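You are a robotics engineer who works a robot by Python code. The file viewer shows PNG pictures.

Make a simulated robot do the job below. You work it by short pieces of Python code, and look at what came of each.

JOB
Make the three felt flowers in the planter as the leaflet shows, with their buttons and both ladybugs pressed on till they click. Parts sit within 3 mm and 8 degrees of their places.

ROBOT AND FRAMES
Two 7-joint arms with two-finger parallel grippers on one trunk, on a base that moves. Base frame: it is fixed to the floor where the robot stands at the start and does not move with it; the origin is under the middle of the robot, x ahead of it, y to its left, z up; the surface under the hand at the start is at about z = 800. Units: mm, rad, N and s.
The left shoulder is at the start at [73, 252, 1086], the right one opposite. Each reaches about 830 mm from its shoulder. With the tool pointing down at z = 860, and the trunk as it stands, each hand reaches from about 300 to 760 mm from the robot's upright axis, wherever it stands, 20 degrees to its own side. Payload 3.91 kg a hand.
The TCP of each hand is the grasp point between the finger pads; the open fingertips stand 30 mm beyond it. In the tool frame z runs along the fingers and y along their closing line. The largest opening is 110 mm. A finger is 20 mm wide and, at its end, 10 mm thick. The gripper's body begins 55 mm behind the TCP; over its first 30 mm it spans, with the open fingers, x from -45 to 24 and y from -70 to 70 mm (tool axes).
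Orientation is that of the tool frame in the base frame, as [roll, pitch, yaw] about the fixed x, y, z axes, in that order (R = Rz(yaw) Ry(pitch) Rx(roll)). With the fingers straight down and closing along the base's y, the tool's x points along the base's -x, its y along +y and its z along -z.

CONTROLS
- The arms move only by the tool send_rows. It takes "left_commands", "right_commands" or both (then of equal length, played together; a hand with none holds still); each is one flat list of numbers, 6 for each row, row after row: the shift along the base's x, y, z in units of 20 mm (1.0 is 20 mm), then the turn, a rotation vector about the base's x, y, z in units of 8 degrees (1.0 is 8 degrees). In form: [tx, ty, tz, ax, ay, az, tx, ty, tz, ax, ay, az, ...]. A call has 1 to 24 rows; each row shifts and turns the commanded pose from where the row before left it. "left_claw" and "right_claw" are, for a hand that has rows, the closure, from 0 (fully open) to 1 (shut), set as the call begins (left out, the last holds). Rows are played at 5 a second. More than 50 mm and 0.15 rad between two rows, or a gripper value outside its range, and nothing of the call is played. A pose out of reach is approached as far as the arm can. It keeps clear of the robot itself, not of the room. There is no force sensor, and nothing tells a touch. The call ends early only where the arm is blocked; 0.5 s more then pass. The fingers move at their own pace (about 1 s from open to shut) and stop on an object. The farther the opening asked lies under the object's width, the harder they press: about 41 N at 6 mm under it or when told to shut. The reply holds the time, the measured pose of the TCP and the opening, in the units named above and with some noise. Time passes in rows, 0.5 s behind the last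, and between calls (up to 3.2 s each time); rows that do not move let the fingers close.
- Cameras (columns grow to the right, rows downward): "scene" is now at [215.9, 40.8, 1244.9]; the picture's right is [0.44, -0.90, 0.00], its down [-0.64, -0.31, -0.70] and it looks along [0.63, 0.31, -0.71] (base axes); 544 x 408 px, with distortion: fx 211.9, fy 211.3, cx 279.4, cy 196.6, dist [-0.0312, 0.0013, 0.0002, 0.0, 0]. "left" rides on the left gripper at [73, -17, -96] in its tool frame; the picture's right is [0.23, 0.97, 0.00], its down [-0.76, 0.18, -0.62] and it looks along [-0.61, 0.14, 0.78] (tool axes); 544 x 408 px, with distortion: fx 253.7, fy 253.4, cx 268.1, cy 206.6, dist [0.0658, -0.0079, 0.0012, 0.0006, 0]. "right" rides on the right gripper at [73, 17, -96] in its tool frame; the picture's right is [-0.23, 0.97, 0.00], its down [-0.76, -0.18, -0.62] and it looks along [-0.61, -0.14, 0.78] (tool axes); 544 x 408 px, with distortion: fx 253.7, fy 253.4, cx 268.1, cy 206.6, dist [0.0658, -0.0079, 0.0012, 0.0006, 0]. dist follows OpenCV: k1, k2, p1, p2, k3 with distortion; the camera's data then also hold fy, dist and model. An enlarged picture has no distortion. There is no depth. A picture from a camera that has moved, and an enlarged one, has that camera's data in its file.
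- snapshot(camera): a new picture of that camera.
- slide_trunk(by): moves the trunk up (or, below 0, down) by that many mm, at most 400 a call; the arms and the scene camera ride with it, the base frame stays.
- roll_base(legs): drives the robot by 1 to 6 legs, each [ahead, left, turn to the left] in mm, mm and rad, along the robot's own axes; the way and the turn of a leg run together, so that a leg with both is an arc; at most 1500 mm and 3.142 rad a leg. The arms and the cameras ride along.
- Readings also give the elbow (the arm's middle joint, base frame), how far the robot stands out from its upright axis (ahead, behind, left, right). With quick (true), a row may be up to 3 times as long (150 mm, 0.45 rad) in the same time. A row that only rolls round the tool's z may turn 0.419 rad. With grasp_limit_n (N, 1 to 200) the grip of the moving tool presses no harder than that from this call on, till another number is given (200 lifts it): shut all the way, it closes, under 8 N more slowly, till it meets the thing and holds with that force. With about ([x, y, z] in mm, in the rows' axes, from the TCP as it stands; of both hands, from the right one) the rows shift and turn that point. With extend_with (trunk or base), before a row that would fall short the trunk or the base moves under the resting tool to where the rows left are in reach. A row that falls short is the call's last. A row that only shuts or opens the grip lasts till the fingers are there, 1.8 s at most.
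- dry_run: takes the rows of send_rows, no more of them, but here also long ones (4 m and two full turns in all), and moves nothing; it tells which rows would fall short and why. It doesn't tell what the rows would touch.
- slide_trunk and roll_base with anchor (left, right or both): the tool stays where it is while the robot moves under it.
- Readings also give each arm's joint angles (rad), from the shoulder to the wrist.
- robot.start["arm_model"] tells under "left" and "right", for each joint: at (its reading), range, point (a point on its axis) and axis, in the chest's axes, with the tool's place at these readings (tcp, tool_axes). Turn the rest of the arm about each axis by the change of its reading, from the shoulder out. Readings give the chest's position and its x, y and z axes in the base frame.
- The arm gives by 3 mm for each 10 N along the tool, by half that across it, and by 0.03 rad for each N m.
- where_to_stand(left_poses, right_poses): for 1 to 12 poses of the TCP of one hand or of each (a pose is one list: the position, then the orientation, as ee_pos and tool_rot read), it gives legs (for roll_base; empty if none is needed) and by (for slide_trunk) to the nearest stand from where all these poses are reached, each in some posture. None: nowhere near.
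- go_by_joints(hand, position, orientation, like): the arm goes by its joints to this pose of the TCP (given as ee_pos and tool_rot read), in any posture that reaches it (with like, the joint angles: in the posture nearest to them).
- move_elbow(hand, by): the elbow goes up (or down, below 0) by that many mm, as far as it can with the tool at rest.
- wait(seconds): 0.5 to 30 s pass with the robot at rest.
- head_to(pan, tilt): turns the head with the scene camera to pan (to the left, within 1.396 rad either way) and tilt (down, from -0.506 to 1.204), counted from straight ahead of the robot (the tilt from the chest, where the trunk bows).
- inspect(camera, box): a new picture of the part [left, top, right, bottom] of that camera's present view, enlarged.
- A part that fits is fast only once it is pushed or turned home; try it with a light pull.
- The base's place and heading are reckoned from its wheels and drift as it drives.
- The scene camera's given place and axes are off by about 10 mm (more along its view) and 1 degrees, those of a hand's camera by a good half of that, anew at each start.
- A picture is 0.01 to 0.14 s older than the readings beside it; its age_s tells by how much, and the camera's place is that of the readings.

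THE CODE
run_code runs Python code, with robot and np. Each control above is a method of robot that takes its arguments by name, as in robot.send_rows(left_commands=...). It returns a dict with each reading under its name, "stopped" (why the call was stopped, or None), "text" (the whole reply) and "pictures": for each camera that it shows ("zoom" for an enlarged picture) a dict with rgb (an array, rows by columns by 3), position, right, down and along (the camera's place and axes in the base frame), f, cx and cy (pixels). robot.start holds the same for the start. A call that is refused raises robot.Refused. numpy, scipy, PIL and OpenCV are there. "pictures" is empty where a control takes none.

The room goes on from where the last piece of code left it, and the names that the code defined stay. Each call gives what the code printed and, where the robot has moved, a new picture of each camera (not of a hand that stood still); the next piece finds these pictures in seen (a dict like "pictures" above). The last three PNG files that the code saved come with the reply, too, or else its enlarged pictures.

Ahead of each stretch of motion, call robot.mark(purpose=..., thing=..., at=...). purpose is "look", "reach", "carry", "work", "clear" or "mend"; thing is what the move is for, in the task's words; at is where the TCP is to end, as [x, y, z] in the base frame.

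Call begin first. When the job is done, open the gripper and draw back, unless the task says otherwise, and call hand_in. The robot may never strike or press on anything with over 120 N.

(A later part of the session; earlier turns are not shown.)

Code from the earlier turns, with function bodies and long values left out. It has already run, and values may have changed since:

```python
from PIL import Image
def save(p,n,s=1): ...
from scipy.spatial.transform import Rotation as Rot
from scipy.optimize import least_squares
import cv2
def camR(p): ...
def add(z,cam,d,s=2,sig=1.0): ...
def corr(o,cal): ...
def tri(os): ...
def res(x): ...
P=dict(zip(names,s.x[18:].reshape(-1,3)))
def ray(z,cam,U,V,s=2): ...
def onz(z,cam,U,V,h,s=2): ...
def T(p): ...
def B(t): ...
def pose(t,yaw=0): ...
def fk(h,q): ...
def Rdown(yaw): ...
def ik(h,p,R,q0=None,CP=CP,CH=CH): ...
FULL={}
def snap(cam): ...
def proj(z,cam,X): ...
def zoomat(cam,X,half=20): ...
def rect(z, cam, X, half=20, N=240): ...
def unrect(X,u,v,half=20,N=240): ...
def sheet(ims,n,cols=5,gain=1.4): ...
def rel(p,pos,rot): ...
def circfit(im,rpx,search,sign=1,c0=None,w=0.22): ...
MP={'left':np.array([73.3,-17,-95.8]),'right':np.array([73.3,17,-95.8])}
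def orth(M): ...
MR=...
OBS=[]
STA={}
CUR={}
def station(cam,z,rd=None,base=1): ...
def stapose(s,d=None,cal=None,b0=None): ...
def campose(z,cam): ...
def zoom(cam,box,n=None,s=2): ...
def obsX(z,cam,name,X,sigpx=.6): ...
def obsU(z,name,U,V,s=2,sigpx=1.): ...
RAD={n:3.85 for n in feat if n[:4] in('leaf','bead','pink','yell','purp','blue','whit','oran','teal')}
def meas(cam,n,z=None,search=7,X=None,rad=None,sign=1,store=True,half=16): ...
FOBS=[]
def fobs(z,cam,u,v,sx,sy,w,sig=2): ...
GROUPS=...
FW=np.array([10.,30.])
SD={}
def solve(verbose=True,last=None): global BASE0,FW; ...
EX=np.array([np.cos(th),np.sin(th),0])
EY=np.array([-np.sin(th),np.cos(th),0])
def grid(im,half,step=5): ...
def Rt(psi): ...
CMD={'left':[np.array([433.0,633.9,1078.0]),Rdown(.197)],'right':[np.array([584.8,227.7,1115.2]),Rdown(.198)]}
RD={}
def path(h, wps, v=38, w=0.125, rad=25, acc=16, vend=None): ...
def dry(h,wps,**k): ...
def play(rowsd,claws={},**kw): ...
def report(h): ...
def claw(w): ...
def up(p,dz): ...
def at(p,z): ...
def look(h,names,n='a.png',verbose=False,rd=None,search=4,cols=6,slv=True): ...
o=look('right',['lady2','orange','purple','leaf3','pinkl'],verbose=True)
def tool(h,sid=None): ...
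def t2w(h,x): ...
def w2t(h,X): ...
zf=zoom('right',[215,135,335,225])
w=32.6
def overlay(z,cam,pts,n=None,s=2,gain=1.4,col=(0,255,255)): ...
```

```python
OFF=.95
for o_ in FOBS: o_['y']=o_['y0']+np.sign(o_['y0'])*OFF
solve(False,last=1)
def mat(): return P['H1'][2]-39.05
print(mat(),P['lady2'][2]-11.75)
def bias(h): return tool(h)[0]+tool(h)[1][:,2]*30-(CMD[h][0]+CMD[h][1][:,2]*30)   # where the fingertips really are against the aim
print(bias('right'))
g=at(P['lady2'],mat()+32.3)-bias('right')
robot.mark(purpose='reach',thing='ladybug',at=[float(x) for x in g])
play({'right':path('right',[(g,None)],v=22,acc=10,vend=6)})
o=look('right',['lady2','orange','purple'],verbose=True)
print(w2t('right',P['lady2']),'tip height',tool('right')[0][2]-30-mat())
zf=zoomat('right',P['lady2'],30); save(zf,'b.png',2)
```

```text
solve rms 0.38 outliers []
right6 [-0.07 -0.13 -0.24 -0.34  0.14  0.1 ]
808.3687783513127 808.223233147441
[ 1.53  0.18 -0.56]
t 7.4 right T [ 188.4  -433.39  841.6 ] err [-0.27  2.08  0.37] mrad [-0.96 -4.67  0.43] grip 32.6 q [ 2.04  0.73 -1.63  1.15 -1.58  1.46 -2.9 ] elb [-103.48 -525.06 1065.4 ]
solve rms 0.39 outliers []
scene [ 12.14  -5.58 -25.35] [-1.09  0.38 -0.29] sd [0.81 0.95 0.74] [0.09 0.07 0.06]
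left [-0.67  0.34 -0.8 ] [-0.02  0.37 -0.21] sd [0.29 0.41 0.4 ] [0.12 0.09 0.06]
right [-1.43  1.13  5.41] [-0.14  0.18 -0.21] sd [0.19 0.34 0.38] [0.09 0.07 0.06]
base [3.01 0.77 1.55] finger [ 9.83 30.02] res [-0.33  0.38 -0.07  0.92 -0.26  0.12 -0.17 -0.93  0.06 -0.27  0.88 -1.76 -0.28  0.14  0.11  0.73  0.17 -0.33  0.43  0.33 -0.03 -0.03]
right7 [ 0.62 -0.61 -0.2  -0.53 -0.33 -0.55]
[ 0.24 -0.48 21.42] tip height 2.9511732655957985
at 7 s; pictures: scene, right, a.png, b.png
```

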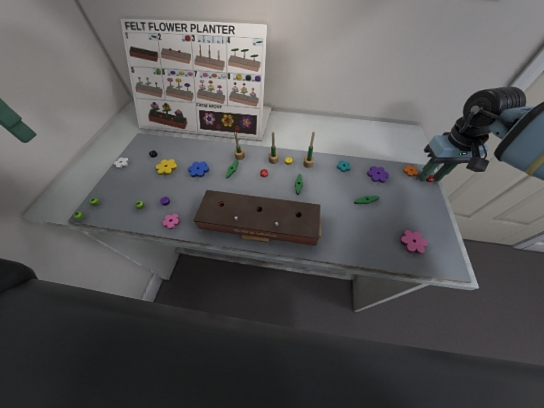

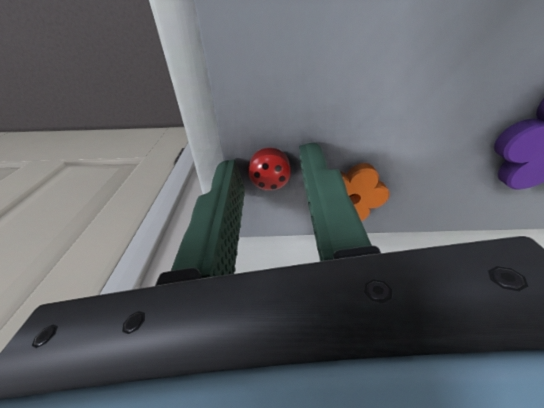

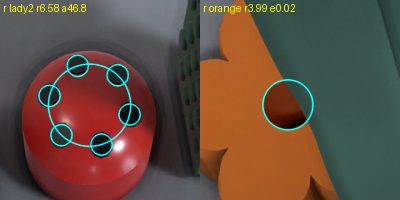

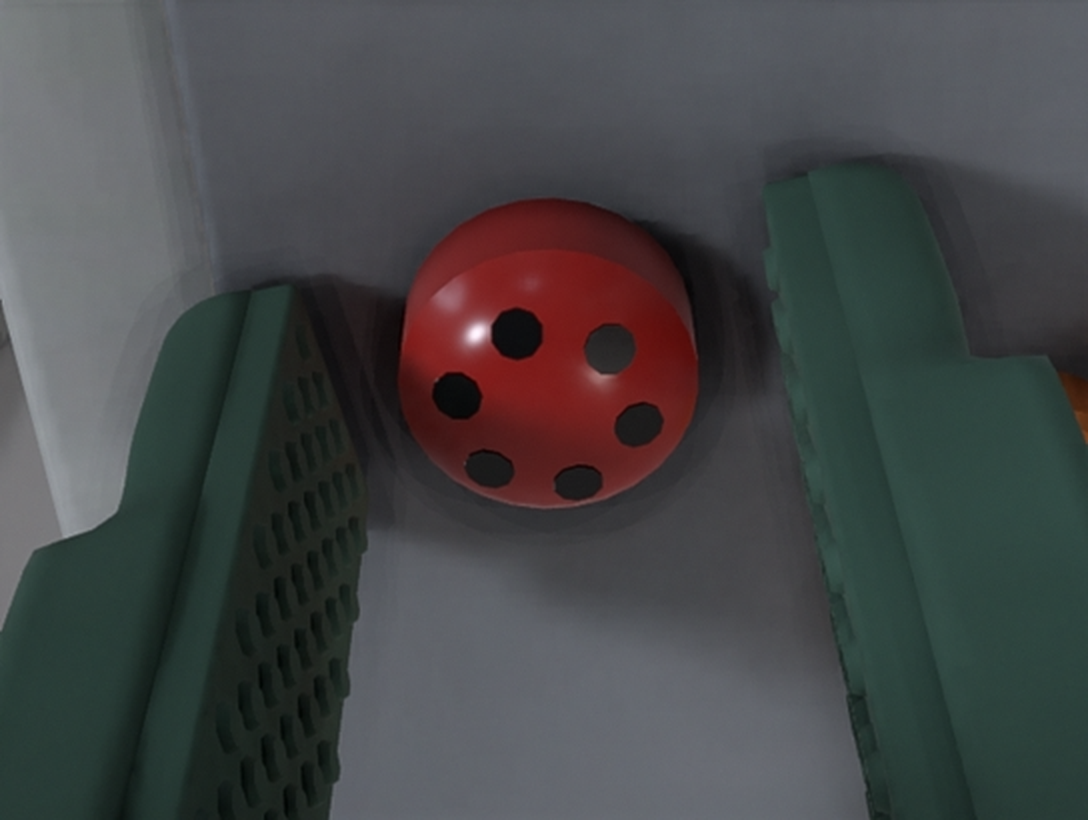

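```python
def grip(h,c=1.0,**kw):
    return play({h:np.zeros((1,6))},{h:c},**kw)
def forget(n):   # the part leaves its place: keep what was seen under another name
    m=n+'_was'
    for o in OBS:
        if o['name']==n: o['name']=m
    P[m]=P[n].copy()
    for g in GROUPS:
        if n in g: g[g.index(n)]=m
def inhand(h,n,zt,search=4,fn='b.png',xy=(0,0),half=16):
    # position of the held part's top feature in the tool frame, given its height zt in that frame
    X=t2w(h,[xy[0],xy[1],zt]); z=zoomat(h,X,24); m=meas(h,n,z=z,X=X,store=False,search=search,half=half)
    c,_=campose(z,h); a,b=w2t(h,c),w2t(h,m['X']); x=a+(b-a)*(zt-a[2])/(b[2]-a[2])
    if fn: sheet([(m['im'][0],cv2.resize(m['im'][1],(410,410),interpolation=cv2.INTER_CUBIC)),('',z['rgb'][:410,67:477])],fn)
    return x,m
play({'right':path('right',[(up(CMD['right'][0],-1.2),None)])})
grip('right')
o=look('right',[],slv=False)
x,m=inhand('right','lady2',20.2); print(x,m['ang'],m['r'])
forget('lady2')
```

```text
t 7.8 right T [ 189.4  -434.52  839.9 ] err [ 0.63  1.28 -0.13] mrad [-0.96 -4.67  0.43] grip 32.6 q [ 2.04  0.73 -1.63  1.15 -1.58  1.45 -2.9 ] elb [-103.21 -525.23 1065.4 ]
t 8.4 right T [ 189.48 -434.64  839.8 ] err [ 0.73  1.18 -0.23] mrad [-0.96 -4.67  0.43] grip 20.9 q [ 2.04  0.73 -1.63  1.15 -1.58  1.45 -2.9 ] elb [-103.21 -525.23 1065.4 ]
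[ 0.07 -0.11 20.2 ] 46.46344738122674 6.523339821218945
at 8 s; pictures: scene, right, b.png
```

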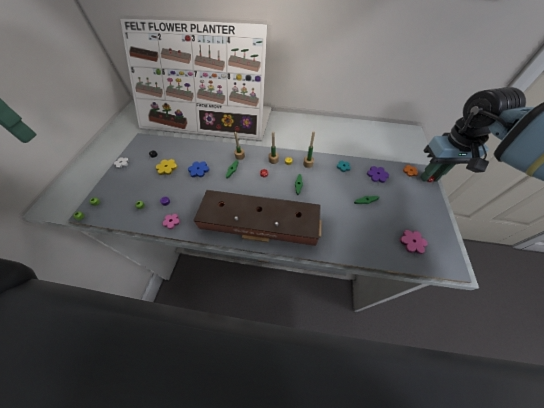

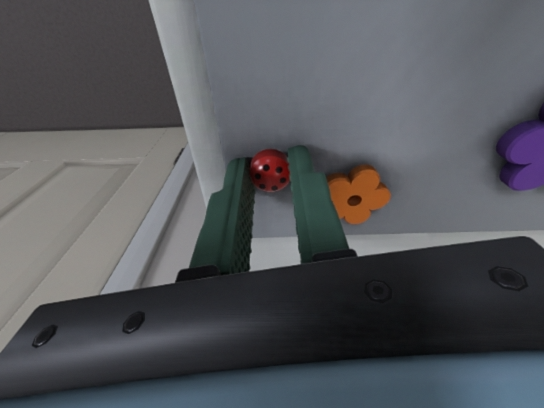

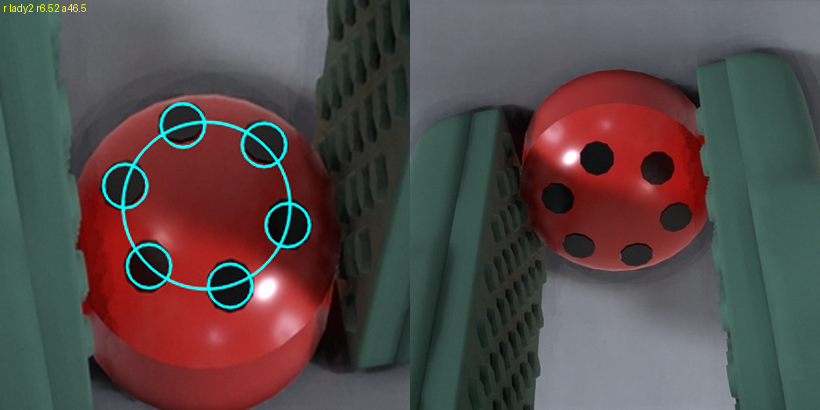

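```python
HELD={'right':dict(n='lady2',x=np.array([x[0],x[1],31.95]))}
tg=at(P['P1'],P['P1'][2]+32+32)
robot.mark(purpose='carry',thing='ladybug',at=[float(v) for v in at(P['P1'],P['H1'][2]+32)])
play({'right':path('right',[(up(CMD['right'][0],70),None),(up(tg,15)-EY*40,Rt(23.5)),(tg,None)],v=42,rad=40)})
o=look('right',['P1','P0','H0','H1','H2','leaf2'],verbose=True)
x,m=inhand('right','lady2',20.2); print(x,m['ang'],m['r'],w2t('right',P['P1']),SD['P1'],bias('right'))
```

```text
t 11.8 right T [-32.14 -44.02 920.3 ] err [0.18 0.21 0.36] mrad [ 2.39  2.87 -5.19] grip 20.9 q [ 2.18  0.16 -1.56  1.81 -1.5   1.57 -1.89] elb [ -38.9 -352.8 1104.9]
solve rms 0.39 outliers []
scene [ 12.24  -5.62 -25.35] [-1.1   0.38 -0.29] sd [0.78 0.92 0.73] [0.09 0.07 0.06]
left [-0.62  0.37 -0.82] [-0.01  0.35 -0.22] sd [0.28 0.4  0.4 ] [0.11 0.09 0.06]
right [-1.41  1.17  5.43] [-0.12  0.17 -0.23] sd [0.19 0.34 0.37] [0.09 0.07 0.05]
base [2.96 0.82 1.37] finger [ 9.83 30.02] res [-0.37  0.29 -0.14  0.85 -0.21  0.2  -0.13 -0.84  0.12 -0.25  0.91 -1.77 -0.31  0.13  0.1   0.72  0.15 -0.36  0.39  0.32 -0.02 -0.01]
right9 [-0.04  0.15 -0.16 -0.4   0.05  0.67]
[-0.03 -0.09 20.2 ] 59.66499665889226 6.540727909876322 [ 0.45 -0.87 64.16] [0.35 0.33 0.8 ] [0.04 0.8  0.02]
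at 12 s; pictures: scene, right, a.png, b.png
```

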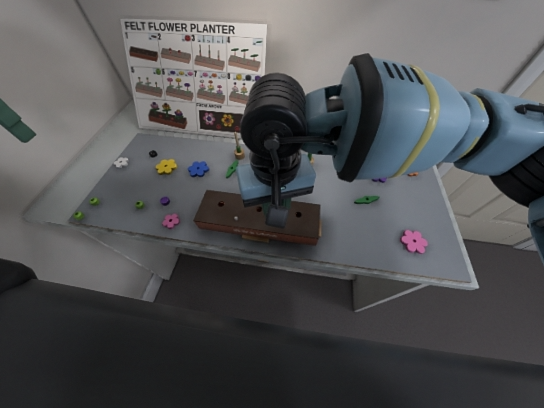

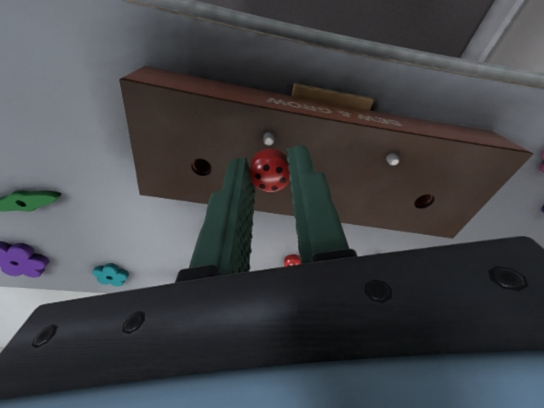

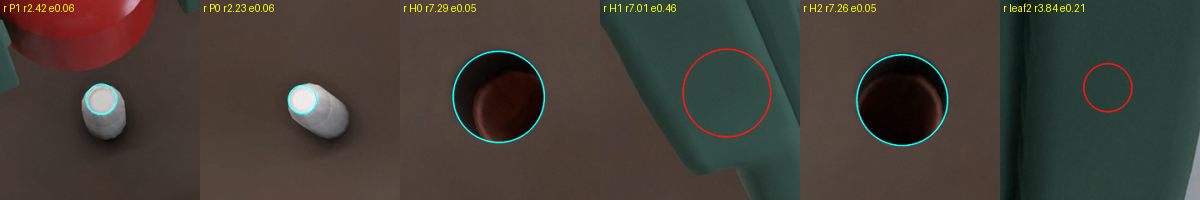

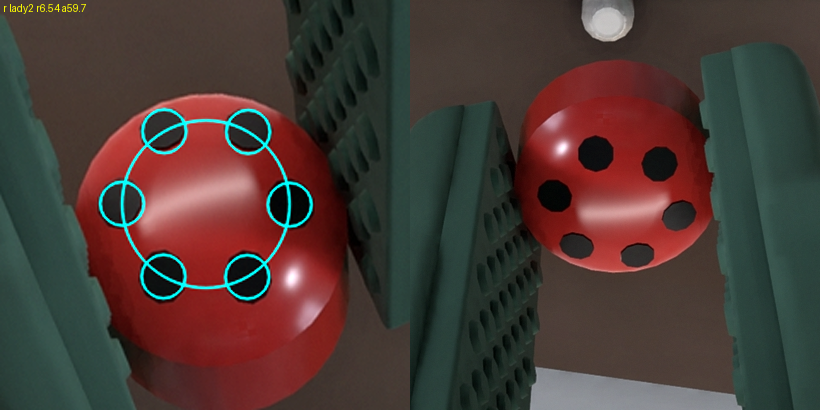

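```python
def toward(h,X): return CMD[h][0]+(np.array(X)-t2w(h,HELD[h]['x']))
HELD['right']['x']=np.array([0,-.1,31.95])
play({'right':path('right',[(toward('right',up(P['P1'],1.5)),None)],v=18,acc=10,vend=6)})
o=look('right',['P0','H0','H2'])
print(T(t2w('right',HELD['right']['x']))-T(P['P1']),bias('right'))
```

```text
t 12.9 right T [-31.57 -44.26 890.2 ] err [0.72 0.73 0.97] mrad [ 2.39  2.87 -5.19] grip 20.9 q [ 2.13  0.16 -1.62  1.82 -1.55  1.52 -1.89] elb [ -35.66 -352.96 1098.  ]
solve rms 0.39 outliers []
right10 [-0.43  0.01 -0.1  -0.18  0.5   0.25]
[ 0.32 -0.34  1.61] [0.6  0.55 0.03]
at 13 s; pictures: scene, right, a.png
```

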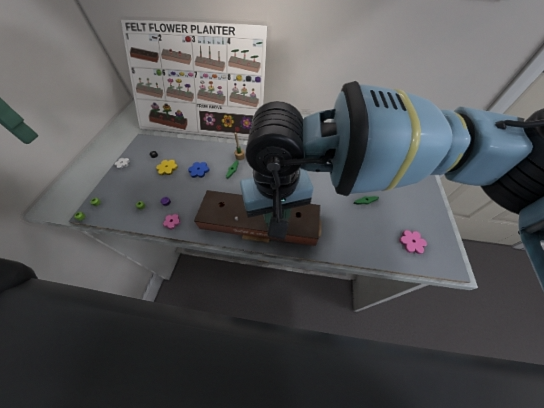

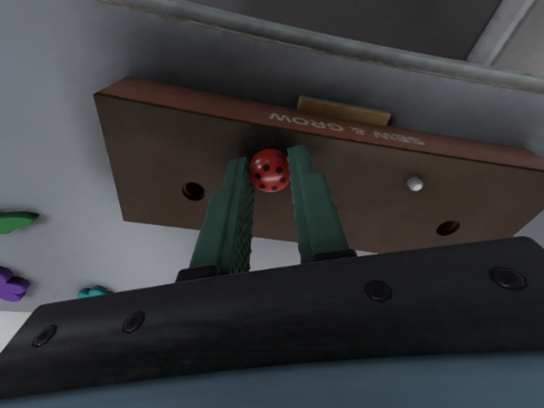

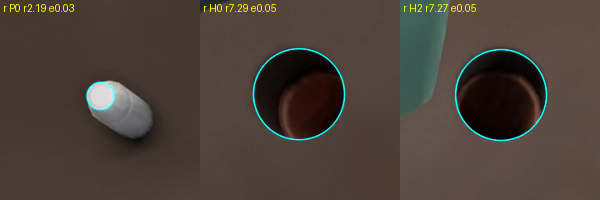

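```python
robot.mark(purpose='work',thing='ladybug',at=[float(v) for v in at(P['P1'],P['H1'][2]+32)])
a=toward('right',up(P['P1'],-.5)); b=toward('right',at(P['P1'],P['H1'][2]-6))
play({'right':path('right',[(a,None),(b,None)],v=4,rad=1)})
o=look('right',['P0','H0','H2'])
x,m=inhand('right','lady2',20.2); print(x,m['r'])
print(T(t2w('right',HELD['right']['x']))-T(at(P['P1'],P['H1'][2])),bias('right'))
```

```text
t 13.9 right T [-31.42 -43.45 880.3 ] err [1.21 1.25 6.21] mrad [ 3.33 -3.77 -4.18] grip 20.9 q [ 2.12  0.16 -1.63  1.82 -1.58  1.51 -1.89] elb [ -37.47 -352.27 1090.  ]
solve rms 0.39 outliers []
right11 [-0.63 -0.25  0.04  0.41  0.69 -0.8 ]
[-0.02 -0.08 20.2 ] 6.540216996725157
[ 0.18 -0.05 -0.21] [0.96 0.62 5.89]
at 14 s; pictures: scene, right, a.png, b.png
```

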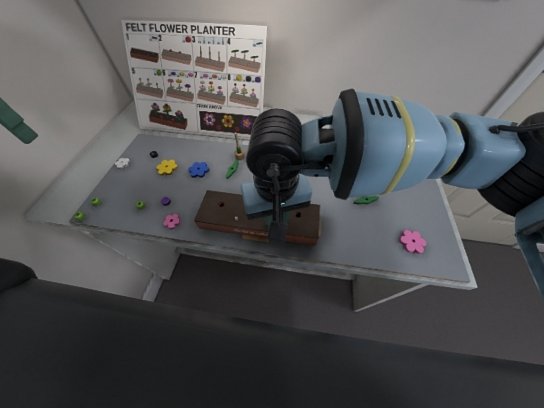

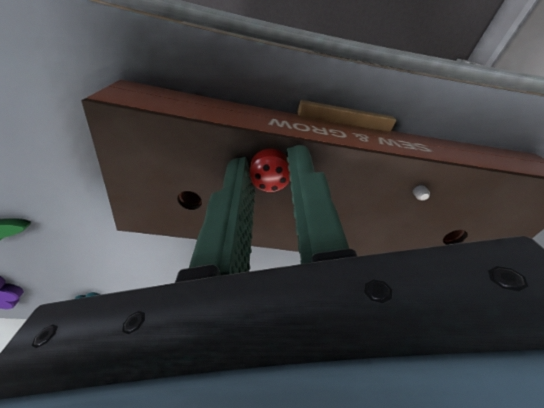

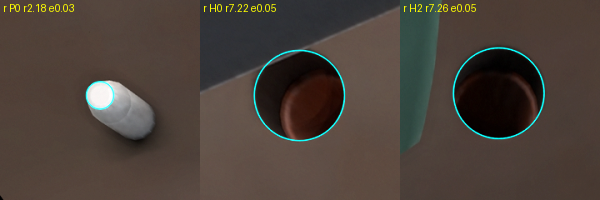

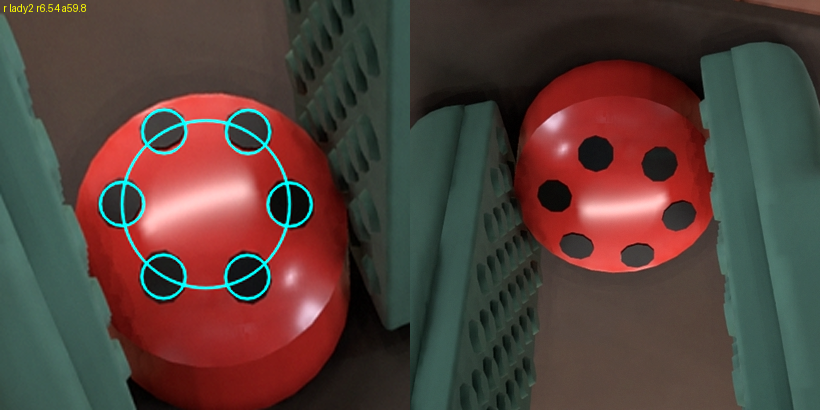

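```python
def drop_station(h): OBS[:]=[o for o in OBS if o['sid']!=CUR[h]]
def holdpose(h):
    # the hand's shift against the fixed landmarks alone, without touching the map
    s=STA[CUR[h]]; os_=[o for o in OBS if o['sid']==CUR[h]]
    def f(d):
        d=d*[1,1,1,1e-3,1e-3,1e-3]; c,R=stapose(s,d); r=[d[:3]/2,d[3:]/.002]
        for o in os_: q=R.T@(P[o['name']]-c); r.append((q[:2]/q[2]-o['xy'])/o['sig'])
        return np.concatenate(r)
    r=least_squares(f,np.zeros(6),loss='soft_l1'); s['d']=r.x*[1,1,1,1e-3,1e-3,1e-3]; drop_station(h); print('local',len(os_),r.x,np.abs(r.fun).max())
play({'right':path('right',[(up(CMD['right'][0],5.9+1.5),None)],v=4)})
o=look('right',['P0','H0','H2'],slv=False); holdpose('right')
x,m=inhand('right','lady2',20.2); print(x,m['r'])
print(T(t2w('right',HELD['right']['x']))-T(at(P['P1'],P['H1'][2])),bias('right'))
```

```text
t 14.6 right T [-31.48 -43.51 880.4 ] err [ 1.31  1.25 -1.09] mrad [ 2.13  1.48 -3.19] grip 20.9 q [ 2.12  0.16 -1.63  1.82 -1.57  1.51 -1.89] elb [ -37.63 -352.31 1090.  ]
local 3 [-0.36 -0.32 -0.27 -0.29  0.17 -0.42] 0.2124314782109445
[-0.02 -0.08 20.2 ] 6.534964303298638
[ 0.17 -0.07 -0.16] [ 0.96  0.6  -1.46]
at 15 s; pictures: scene, a.png, b.png
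```

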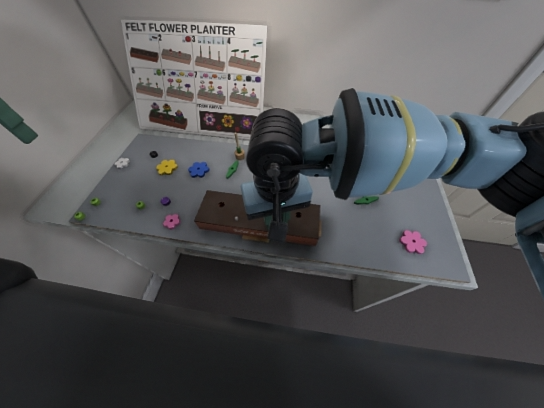

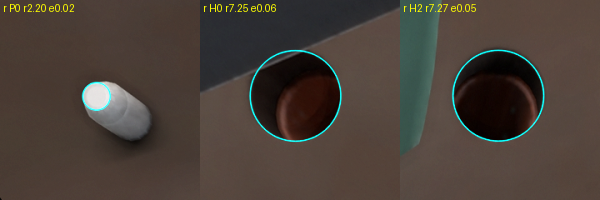

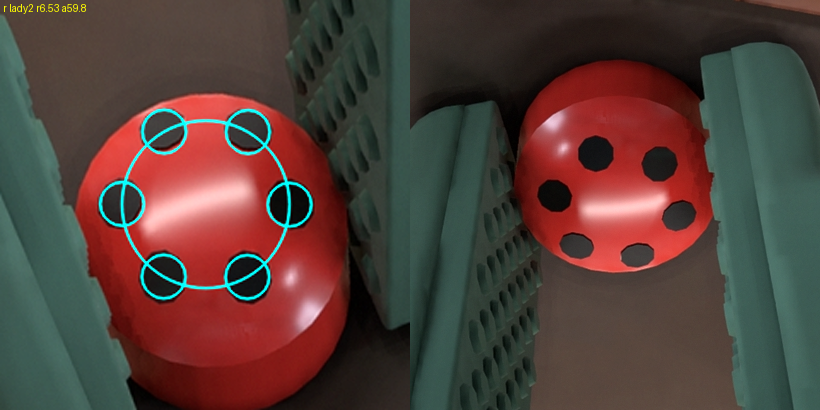

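```python
for n in ['lady1','S0','S1','S2','G0','G1','G2','K0','K1','K2']: print(n,T(P[n]))
p=CMD['right'][0]
for psi in (-12,):
    dry('right',[(up(p,40),None),(at(P['lady1'],925),Rt(psi)),(at(P['lady1'],840),None)],v=45,acc=30)
dry('right',[(up(p,100),None),(at(P['S1'],980),Rt(0)),(at(P['S1'],894),None)],v=45,acc=30)
dry('right',[(up(p,100),None),(at(P['S2'],980),Rt(0)),(at(P['S2'],905),None)],v=45,acc=30)
```

```text
lady1 [135.65  16.7  820.52]
S0 [192.46  99.51 893.91]
S1 [191.45  -0.55 908.83]
S2 [ 190.39 -100.08  923.58]
G0 [192.33  99.71 845.59]
G1 [190.26  -0.61 862.68]
G2 [ 191.37 -100.42  875.23]
K0 [190.61  98.66 830.04]
K1 [190.51  -0.6  830.04]
K2 [ 190.22 -100.07  830.04]
9 every row is in reach
11 right hand would fall short: row 8, 9 (row 8: the arm would meet the robot's body; short by 17.0 mm and 0.035 rad; no clear posture reaches the last pose from here; it does with the base 100.0 mm ahead and 0.0 to the left; it does with the tool turned by [0.436, -0.297, 0.0] rad about the base axes; with extend_with the robot looks for a place from which the rows are in reach)
11 every row is in reach
at 15 s; pictures: scene
```

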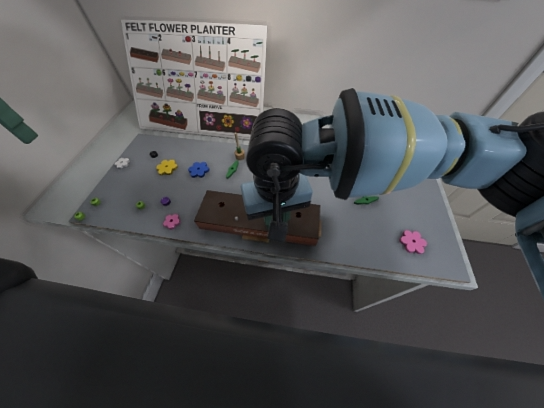

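```python
robot.mark(purpose='clear',thing='ladybug',at=[float(v) for v in up(CMD['right'][0],30)])
grip('right',claw(33)); HELD.pop('right')
P['lady2']=at(P['P1'],P['H1'][2]+11.75); GROUPS[6].append('lady2') if False else None
robot.mark(purpose='reach',thing='second ladybug',at=[float(v) for v in at(P['lady1'],mat()+32)])
p=CMD['right'][0]
play({'right':path('right',[(up(p,38),None),(at(P['lady1'],915)-EX*40,Rt(-12)),(at(P['lady1'],893),None)],v=40,rad=25)})
o=look('right',['lady1','leaf1','leaf2','byellow'])
print(w2t('right',P['lady1']),o['lady1']['ang'],bias('right'))
```

```text
t 15.2 right T [-31.7  -44.08 881.4 ] err [ 1.21  0.65 -0.09] mrad [ 2.13  1.48 -3.19] grip 32.5 q [ 2.12  0.16 -1.63  1.82 -1.57  1.51 -1.89] elb [ -35.98 -351.21 1087.9 ]
t 17.5 right T [136.09  18.7  893.2 ] err [0.04 2.05 0.2 ] mrad [ 1.62  1.98 -3.78] grip 32.5 q [ 2.12 -0.21 -1.61  0.81 -1.54  1.55 -1.92] elb [ -49.74 -228.93 1089.8 ]
solve rms 1.78 outliers []
right13 [-0.1  -0.66  0.15 -0.9   0.14  0.05]
[ 0.58 -0.17 72.78] 36.37748900548489 [0.76 0.41 0.11]
at 17 s; pictures: scene, right, a.png
```

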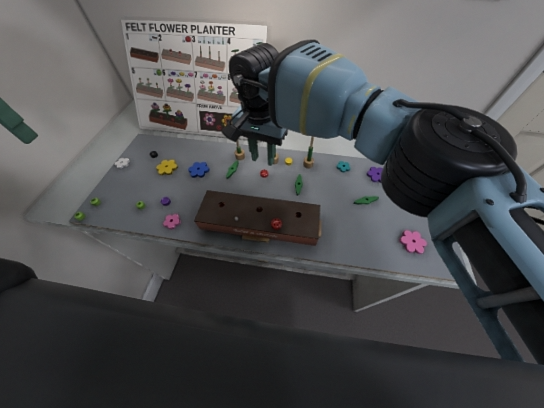

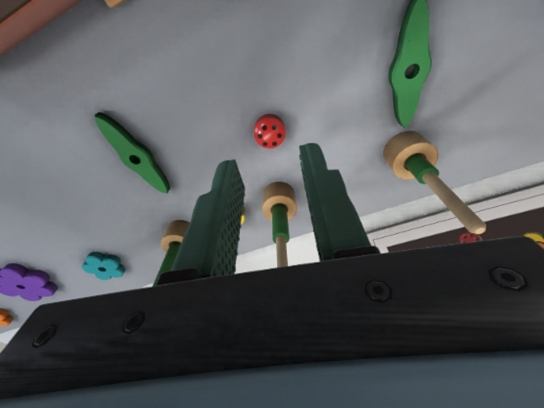

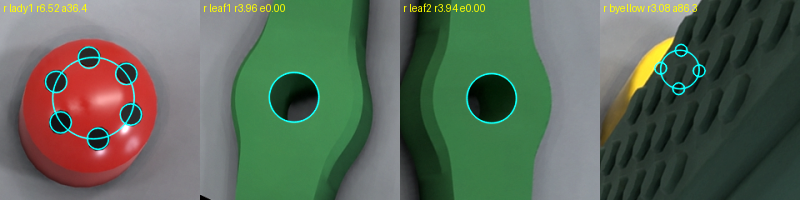

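```python
OBS[:]=[o_ for o_ in OBS if not(o_['sid']==CUR['right'] and o_['name']=='byellow')]
solve(False,last=1); print(T(P['byellow']),w2t('right',P['lady1']),bias('right'))
def hidden(h,X,r):
    w=RD[h+'_grip_width']/2; c=w2t(h,campose(FULL[h],h)[0]); cnt=0; hd=HELD.get(h)
    for a in np.arange(8)*np.pi/4:
        q=w2t(h,X+r*np.array([np.cos(a),np.sin(a),0])); L=c+np.linspace(0,1,400)[:,None]*(q-c); ay=np.abs(L[:,1])
        m=(np.abs(L[:,0])<11)&(ay>w)&(ay<w+np.where(L[:,2]>6,11,17))&(L[:,2]<30.5)
        m|=(L[:,0]<24)&(L[:,2]<-55)&(ay<72)
        if hd is not None: m|=(np.hypot(L[:,0],L[:,1])<hd.get('r',11))&(L[:,2]>18)&(L[:,2]<hd['x'][2])
        cnt+=m.any()
    return cnt>1
def look(h,names,n='a.png',verbose=False,rd=None,search=3,cols=6,slv=True):
    F=snap(h); station(h,F,(rd or RD) if h!='scene' else None); F['sid']=CUR[h]; ims=[]; out={}
    for nm in names:
        if h!='scene':
            u=proj(F,h,P[nm])[0]
            if not(12<u[0]<532 and 12<u[1]<290) or hidden(h,P[nm],RAD.get(nm,6)): continue
        m=meas(h,nm,search=search)
        if m is None: continue
        out[nm]=m; ims.append((m['im'][0],cv2.resize(m['im'][1],(180,180),interpolation=cv2.INTER_AREA)))
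    if ims and n: sheet(ims,n,cols)
    if slv: solve(verbose,last=1)
    return out
for n in RAD:
    if RAD[n]==3.85: RAD[n]=3.95
RAD.update(H0=7.25,H1=7.25,H2=7.25,P0=2.25,P1=2.25)
def tipto(h,X): return CMD[h][0]+(np.array(X)-t2w(h,[0,0,30]))
play({'right':path('right',[(tipto('right',at(P['lady1'],P['lady1'][2]-11.75+1.8)),None)],v=22,acc=10,vend=6)})
o=look('right',['lady1','leaf1','leaf2']); zt=w2t('right',P['lady1']); print(zt)
if abs(zt[2]-19.95)<1 and np.hypot(*zt[:2])<2:
    grip('right'); look('right',[],slv=False); x,m=inhand('right','lady1',zt[2]); print(x,m['ang']); forget('lady1')
```

```text
solve rms 0.39 outliers []
right13 [-0.1  -0.63  0.12 -0.94  0.03  0.21]
[190.48 -44.22 818.74] [ 0.57 -0.17 72.82] [0.78 0.45 0.1 ]
t 18.9 right T [134.34  16.92 840.4 ] err [-0.64  0.35  0.17] mrad [-0.58  1.01  0.22] grip 32.5 q [ 2.03 -0.22 -1.65  0.79 -1.58  1.47 -1.92] elb [ -52.51 -226.12 1061.5 ]
solve rms 0.38 outliers []
right14 [ 0.3   0.19 -0.22  0.38 -0.09 -0.83]
[-0.35  0.25 19.8 ]
t 19.4 right T [135.49  17.76 839.9 ] err [ 0.26  1.35 -0.33] mrad [-0.58  1.01  0.22] grip 20.5 q [ 2.03 -0.22 -1.65  0.78 -1.58  1.47 -1.93] elb [ -50.6  -226.56 1058.3 ]
[ 0.81 -0.01 19.8 ] 36.69493620047806
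at 19 s; pictures: scene, right, a.png, b.png
```

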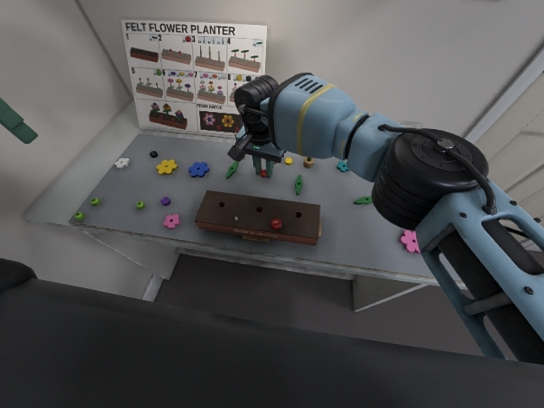

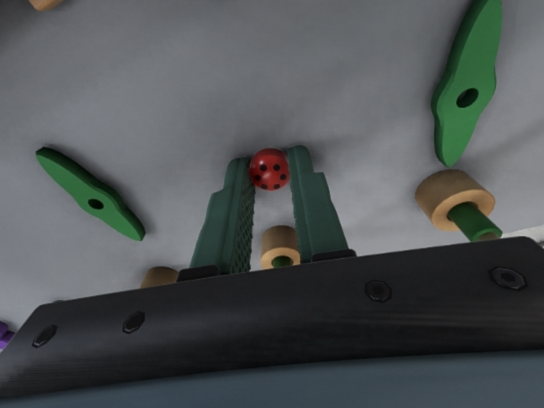

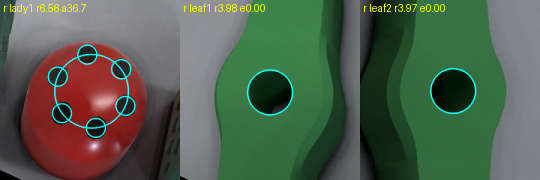

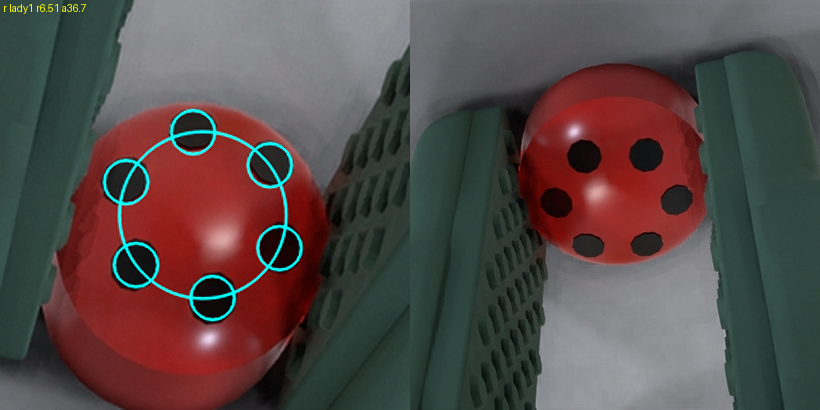

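```python
HELD['right']=dict(n='lady1',x=np.array([x[0],x[1],19.8+11.75]))
BIAS={'right':np.array([.8,.6,0]),'left':np.zeros(3)}
def aim(h,X,psi):  # TCP aim that puts the held point at X
    return np.array(X)-Rt(psi)@HELD[h]['x']-BIAS[h]
robot.mark(purpose='carry',thing='second ladybug',at=[float(v) for v in at(P['P0'],P['H1'][2]+31.5)])
tg=aim('right',up(P['P0'],31),11.4); p=CMD['right'][0]
play({'right':path('right',[(up(p,75)-EX*12,None),(up(tg,14)+EX*30,Rt(11.4)),(tg,None)],v=38,rad=35,vend=9)})
o=look('right',['P0','H0','H1','H2'])
x,m=inhand('right','lady1',19.8); print(x,m['ang'],m['r'],w2t('right',P['P0']),bias('right'))
```

```text
t 21.7 right T [-31.44  44.35 918.9 ] err [0.7  1.06 0.83] mrad [ 2.62 -2.16 -3.  ] grip 20.5 q [ 2.19 -0.1  -1.58  1.54 -1.49  1.56 -1.7 ] elb [ -41.59 -264.06 1109.4 ]
solve rms 0.39 outliers []
right16 [-0.41 -0.2  -0.15 -0.49  0.27  0.6 ]
[ 0.8  -0.01 19.8 ] 59.8565701190377 6.5267222350419685 [ 0.14  0.1  63.49] [0.32 0.43 0.74]
at 22 s; pictures: scene, right, a.png, b.png
```

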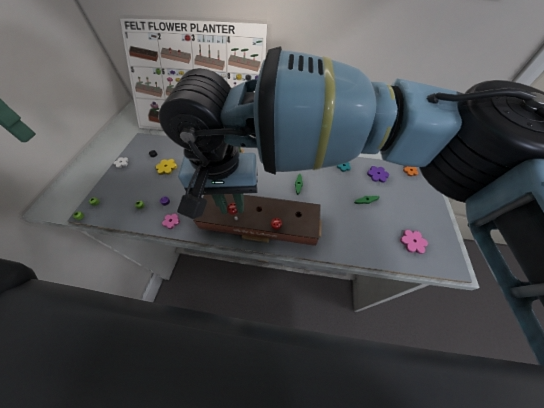

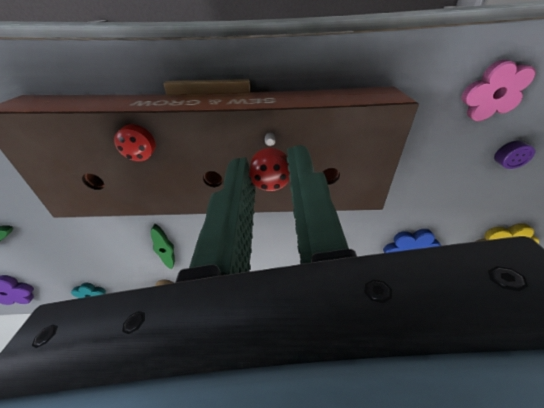

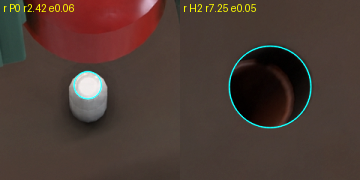

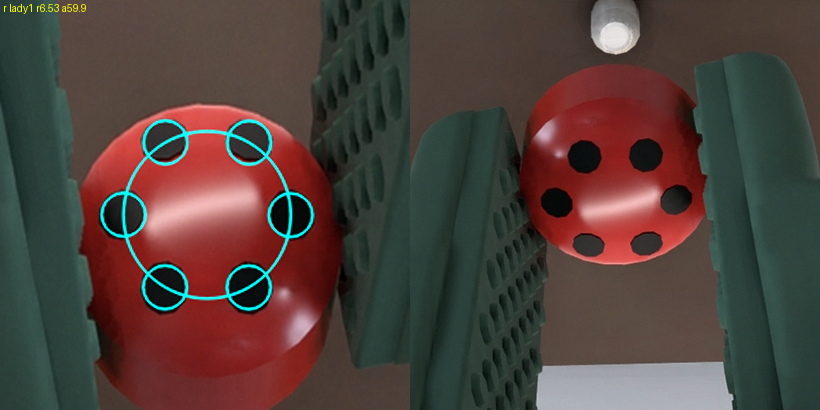

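```python
def lower(h,X,zend,v=22,slow=4,k=.5,pre=3):
    # held point comes down over X: briskly to just above it, then slowly on to zend
    b=k*bias(h)+(1-k)*BIAS[h]; p,R=tool(h); off=R@HELD[h]['x']-R[:,2]*30+CMD[h][1][:,2]*30+b
    a=up(X,pre)-off; r1=path(h,[(a,None)],v=v,acc=12,vend=6)
    d=X[2]+pre-zend; n=int(np.ceil(d/slow)); r2=np.tile([0,0,-d/n/20,0,0,0],(n,1))
    return np.r_[r1,r2]
robot.mark(purpose='work',thing='second ladybug',at=[float(v) for v in at(P['P0'],P['H1'][2]+31.5)])
play({'right':lower('right',P['P0'],P['H1'][2]-6)})
o=look('right',['lady2','H0','H1','H2','pinks','bpurple'])
x,m=inhand('right','lady1',19.8); print(x,m['r'])
print(T(t2w('right',HELD['right']['x']))-T(at(P['P0'],P['H1'][2])),bias('right'),T(P['lady2']))
```

```text
t 23.7 right T [-32.93  44.22 880.1 ] err [-1.14  0.3   6.7 ] mrad [ 3.01 -3.08 -3.  ] grip 20.5 q [ 2.13 -0.1  -1.63  1.54 -1.55  1.5  -1.7 ] elb [ -38.31 -265.35 1088.9 ]
solve rms 0.39 outliers []
right17 [ 0.14  0.15  0.01  0.1  -0.11  0.2 ]
[ 0.78 -0.03 19.8 ] 6.518253926368442
[-0.39  0.07  0.43] [0.14 0.48 6.81] [-32.1  -44.26 860.03]
at 24 s; pictures: scene, right, a.png, b.png
```

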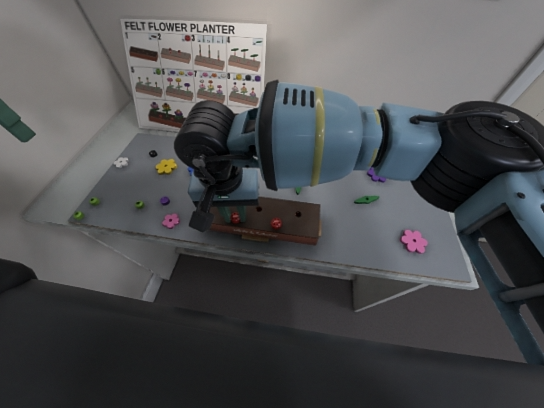

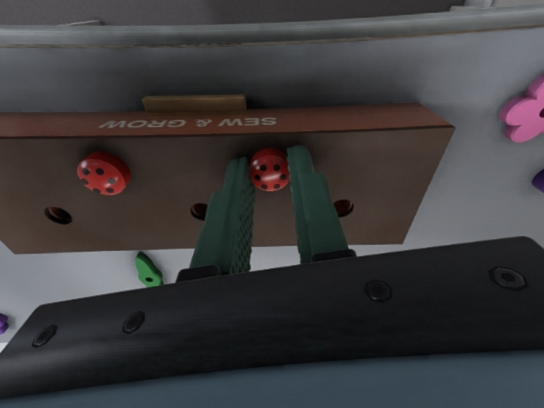

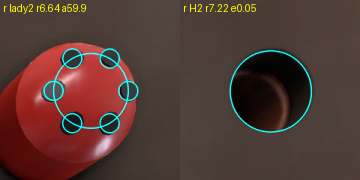

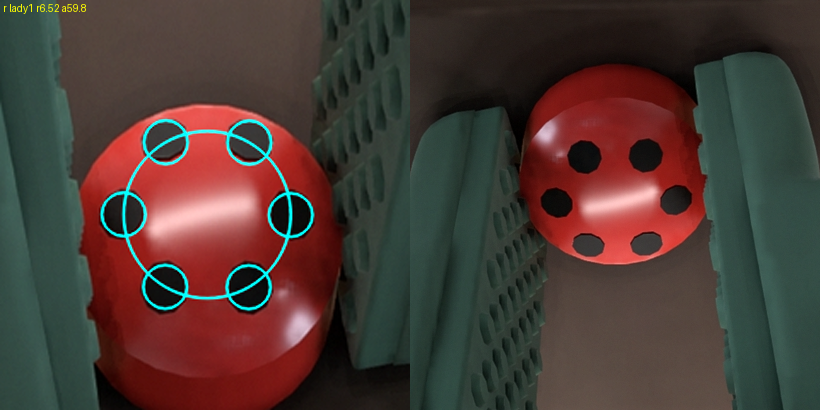

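```python
def shift(zA,zB,box=None):
    a,b=[cv2.cvtColor(z['rgb'],cv2.COLOR_RGB2GRAY).astype(np.float32) for z in (zA,zB)]
    wm=np.eye(2,3,dtype=np.float32); cc,wm=cv2.findTransformECC(a,b,wm,cv2.MOTION_TRANSLATION,(3,100,1e-5),None,5); return wm[:,2],cc
zA=zoom('right',[40,130,160,240])
play({'right':path('right',[(up(CMD['right'][0],6.8+1.5),None)],v=4)})
o=look('right',['lady2','H2'],slv=False); holdpose('right'); zB=zoom('right',[40,130,160,240]); print('picture shift px',shift(zA,zB),zB['f'])
x,m=inhand('right','lady1',19.8,fn=None); print(x,m['r'])
print(T(t2w('right',HELD['right']['x']))-T(at(P['P0'],P['H1'][2])),bias('right'))
```

```text
t 24.6 right T [-32.8   44.22 880.1 ] err [-1.04  0.3  -1.6 ] mrad [ 2.62 -2.16 -5.  ] grip 19.8 q [ 2.13 -0.1  -1.63  1.54 -1.55  1.51 -1.7 ] elb [ -39.38 -263.17 1087.7 ]
local 2 [ 0.12  0.16 -0.    0.08 -0.12  0.58] 0.2906324258606794
picture shift px (array([ 0.23, -0.24], dtype=float32), 0.9960893472508197) 957.3
[ 0.78 -0.01 19.8 ] 6.507937163783403
[-0.31  0.09  0.46] [ 0.21  0.51 -1.47]
at 25 s; pictures: scene, a.png
```

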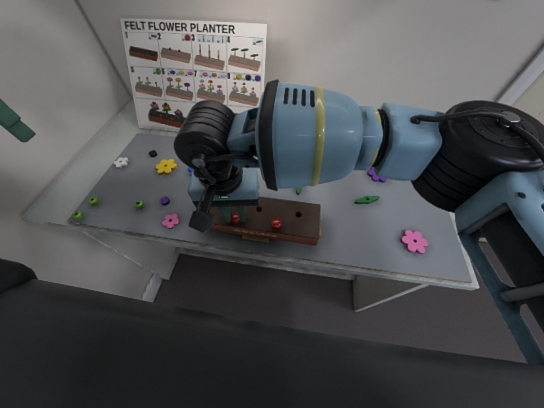

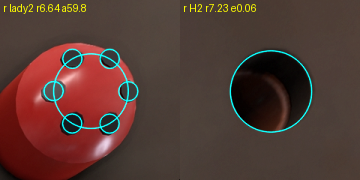

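```python
robot.mark(purpose='clear',thing='second ladybug',at=[float(v) for v in up(CMD['right'][0],30)])
grip('right',claw(30)); HELD.pop('right')
P['lady1']=at(P['P0'],P['H1'][2]+12.2)
robot.mark(purpose='reach',thing='long stem',at=[float(v) for v in at(P['S2'],907)])
p=CMD['right'][0]; tg=at(P['S2'],966)-BIAS['right']
play({'right':path('right',[(up(p,50),None),(up(tg,6)-EX*45+EY*25,Rt(0)),(tg,None)],v=40,rad=30,vend=10)})
o=look('right',['leaf2','byellow','teal','leaf3','leaf1'])
def stemov(h,z,S,G,K,n):
    pts=[]
    for X,r in((S,2.2),(G,5.5),(K,13)): pts+=[X+r*np.array([np.cos(a),np.sin(a),0]) for a in np.arange(12)*np.pi/6]+[X]
    overlay(z,h,pts,n)
z=zoomat('right',P['G2'],28); stemov('right',z,P['S2'],P['G2'],P['K2'],'b.png')
```

```text
t 25.2 right T [-32.57  43.86 882.7 ] err [-0.74 -0.    1.  ] mrad [ 2.62 -2.16 -5.  ] grip 29.8 q [ 2.14 -0.1  -1.63  1.54 -1.55  1.51 -1.7 ] elb [ -40.97 -265.   1089.2 ]
t 27.9 right T [ 189.99 -100.65  965.8 ] err [ 0.44 -0.04 -0.2 ] mrad [0.77 4.24 2.96] grip 29.8 q [ 2.23  0.02 -1.55  0.85 -1.5   1.67 -2.32] elb [ -37.39 -306.71 1125.  ]
solve rms 0.38 outliers []
right19 [ 0.44  0.38  0.09  0.63 -0.64 -0.  ]
at 28 s; pictures: scene, right, a.png, b.png
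```

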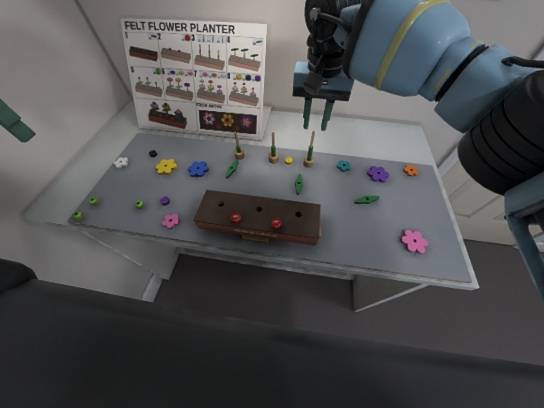

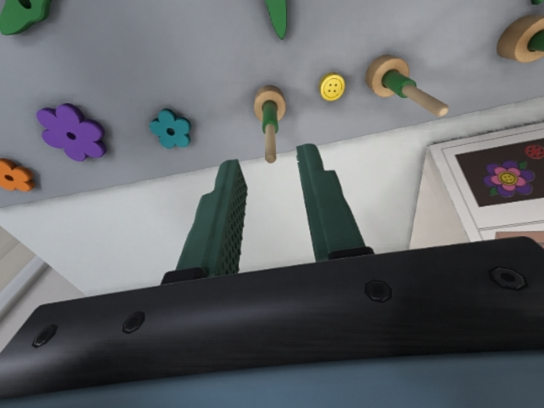

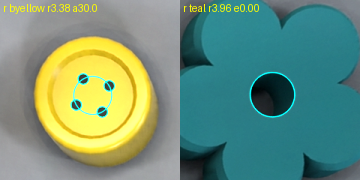

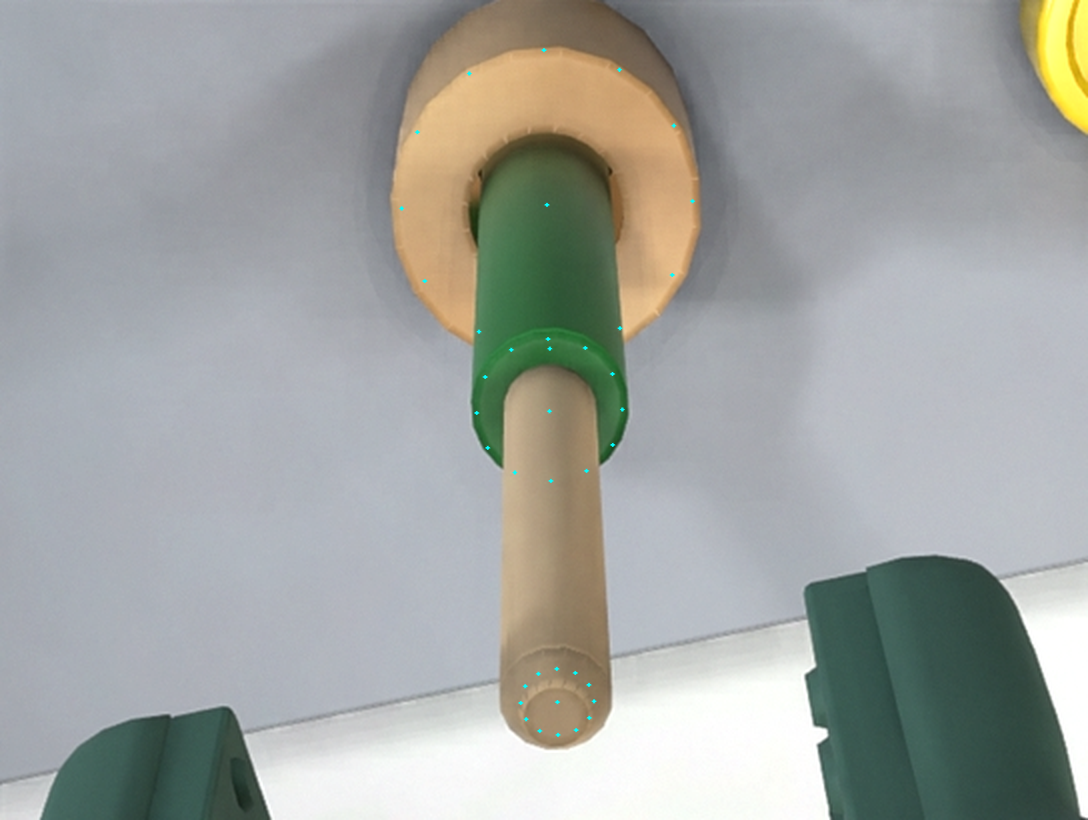

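```python
obsU(z,'S2',556,716,sigpx=1.5); obsU(z,'G2',550,400,sigpx=2); obsU(z,'K2',546,201,sigpx=2)
solve(False,last=1)
for n in ['S2','G2','K2']: print(n,T(P[n]),w2t('right',P[n]))
z1_=zoomat('right',(P['G1']+P['S1'])/2,32); stemov('right',z1_,P['S1'],P['G1'],P['K1'],'a.png')
c=(P['S2']+P['G2']+P['K2'])/3
play({'right':path('right',[(tipto('right',at(c,P['G2'][2]+3)),None)],v=24,acc=10,vend=6)})
grip('right')
o=look('right',['leaf2','byellow','teal'],n=None)
zH=zoom('right',[220,95,320,170]); stemov('right',zH,P['S2'],P['G2'],P['K2'],'b.png')
look('scene',['H0','H1','H2','leaf1','leaf2','teal','blue'],n=None)
z=zoomat('scene',P['G2'],50); stemov('scene',z,P['S2'],P['G2'],P['K2'],'c.png')
for n in ['S2','G2','K2']: print(n,T(P[n]),w2t('right',P[n]))
```

```text
solve rms 0.40 outliers []
right19 [ 0.44  0.38  0.06  0.63 -0.72 -0.02]
S2 [ 192.07 -100.49  922.06] [-2.22 -0.18 44.25]
G2 [ 190.35 -100.22  876.25] [-0.64  0.   90.06]
K2 [ 189.96 -100.06  830.32] [ -0.39   0.07 135.99]
t 29.1 right T [192.05 -99.89 909.8 ] err [1.37 0.79 0.87] mrad [-0.79  1.88  2.97] grip 29.8 q [ 2.14  0.04 -1.58  0.88 -1.54  1.59 -2.3 ] elb [ -38.01 -308.07 1097.8 ]
t 29.9 right T [192.07 -99.79 909.8 ] err [1.37 0.89 0.87] mrad [ 2.35  1.48 -7.03] grip 5.5 q [ 2.14  0.04 -1.58  0.88 -1.54  1.59 -2.29] elb [ -38.01 -308.07 1097.8 ]
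solve rms 0.39 outliers []
right20 [-0.21 -0.17 -0.02 -0.44  0.17  0.51]
solve rms 0.39 outliers []
scene21 [ 0.07 -0.13  0.04 -0.06 -0.29 -0.31]
S2 [ 192.15 -100.49  922.01] [ -1.16  -0.21 -11.87]
G2 [ 190.42 -100.21  876.21] [ 0.48 -0.03 33.93]
K2 [ 190.03 -100.05  830.28] [ 0.79  0.05 79.86]
at 30 s; pictures: scene, right, a.png, b.png, c.png
```

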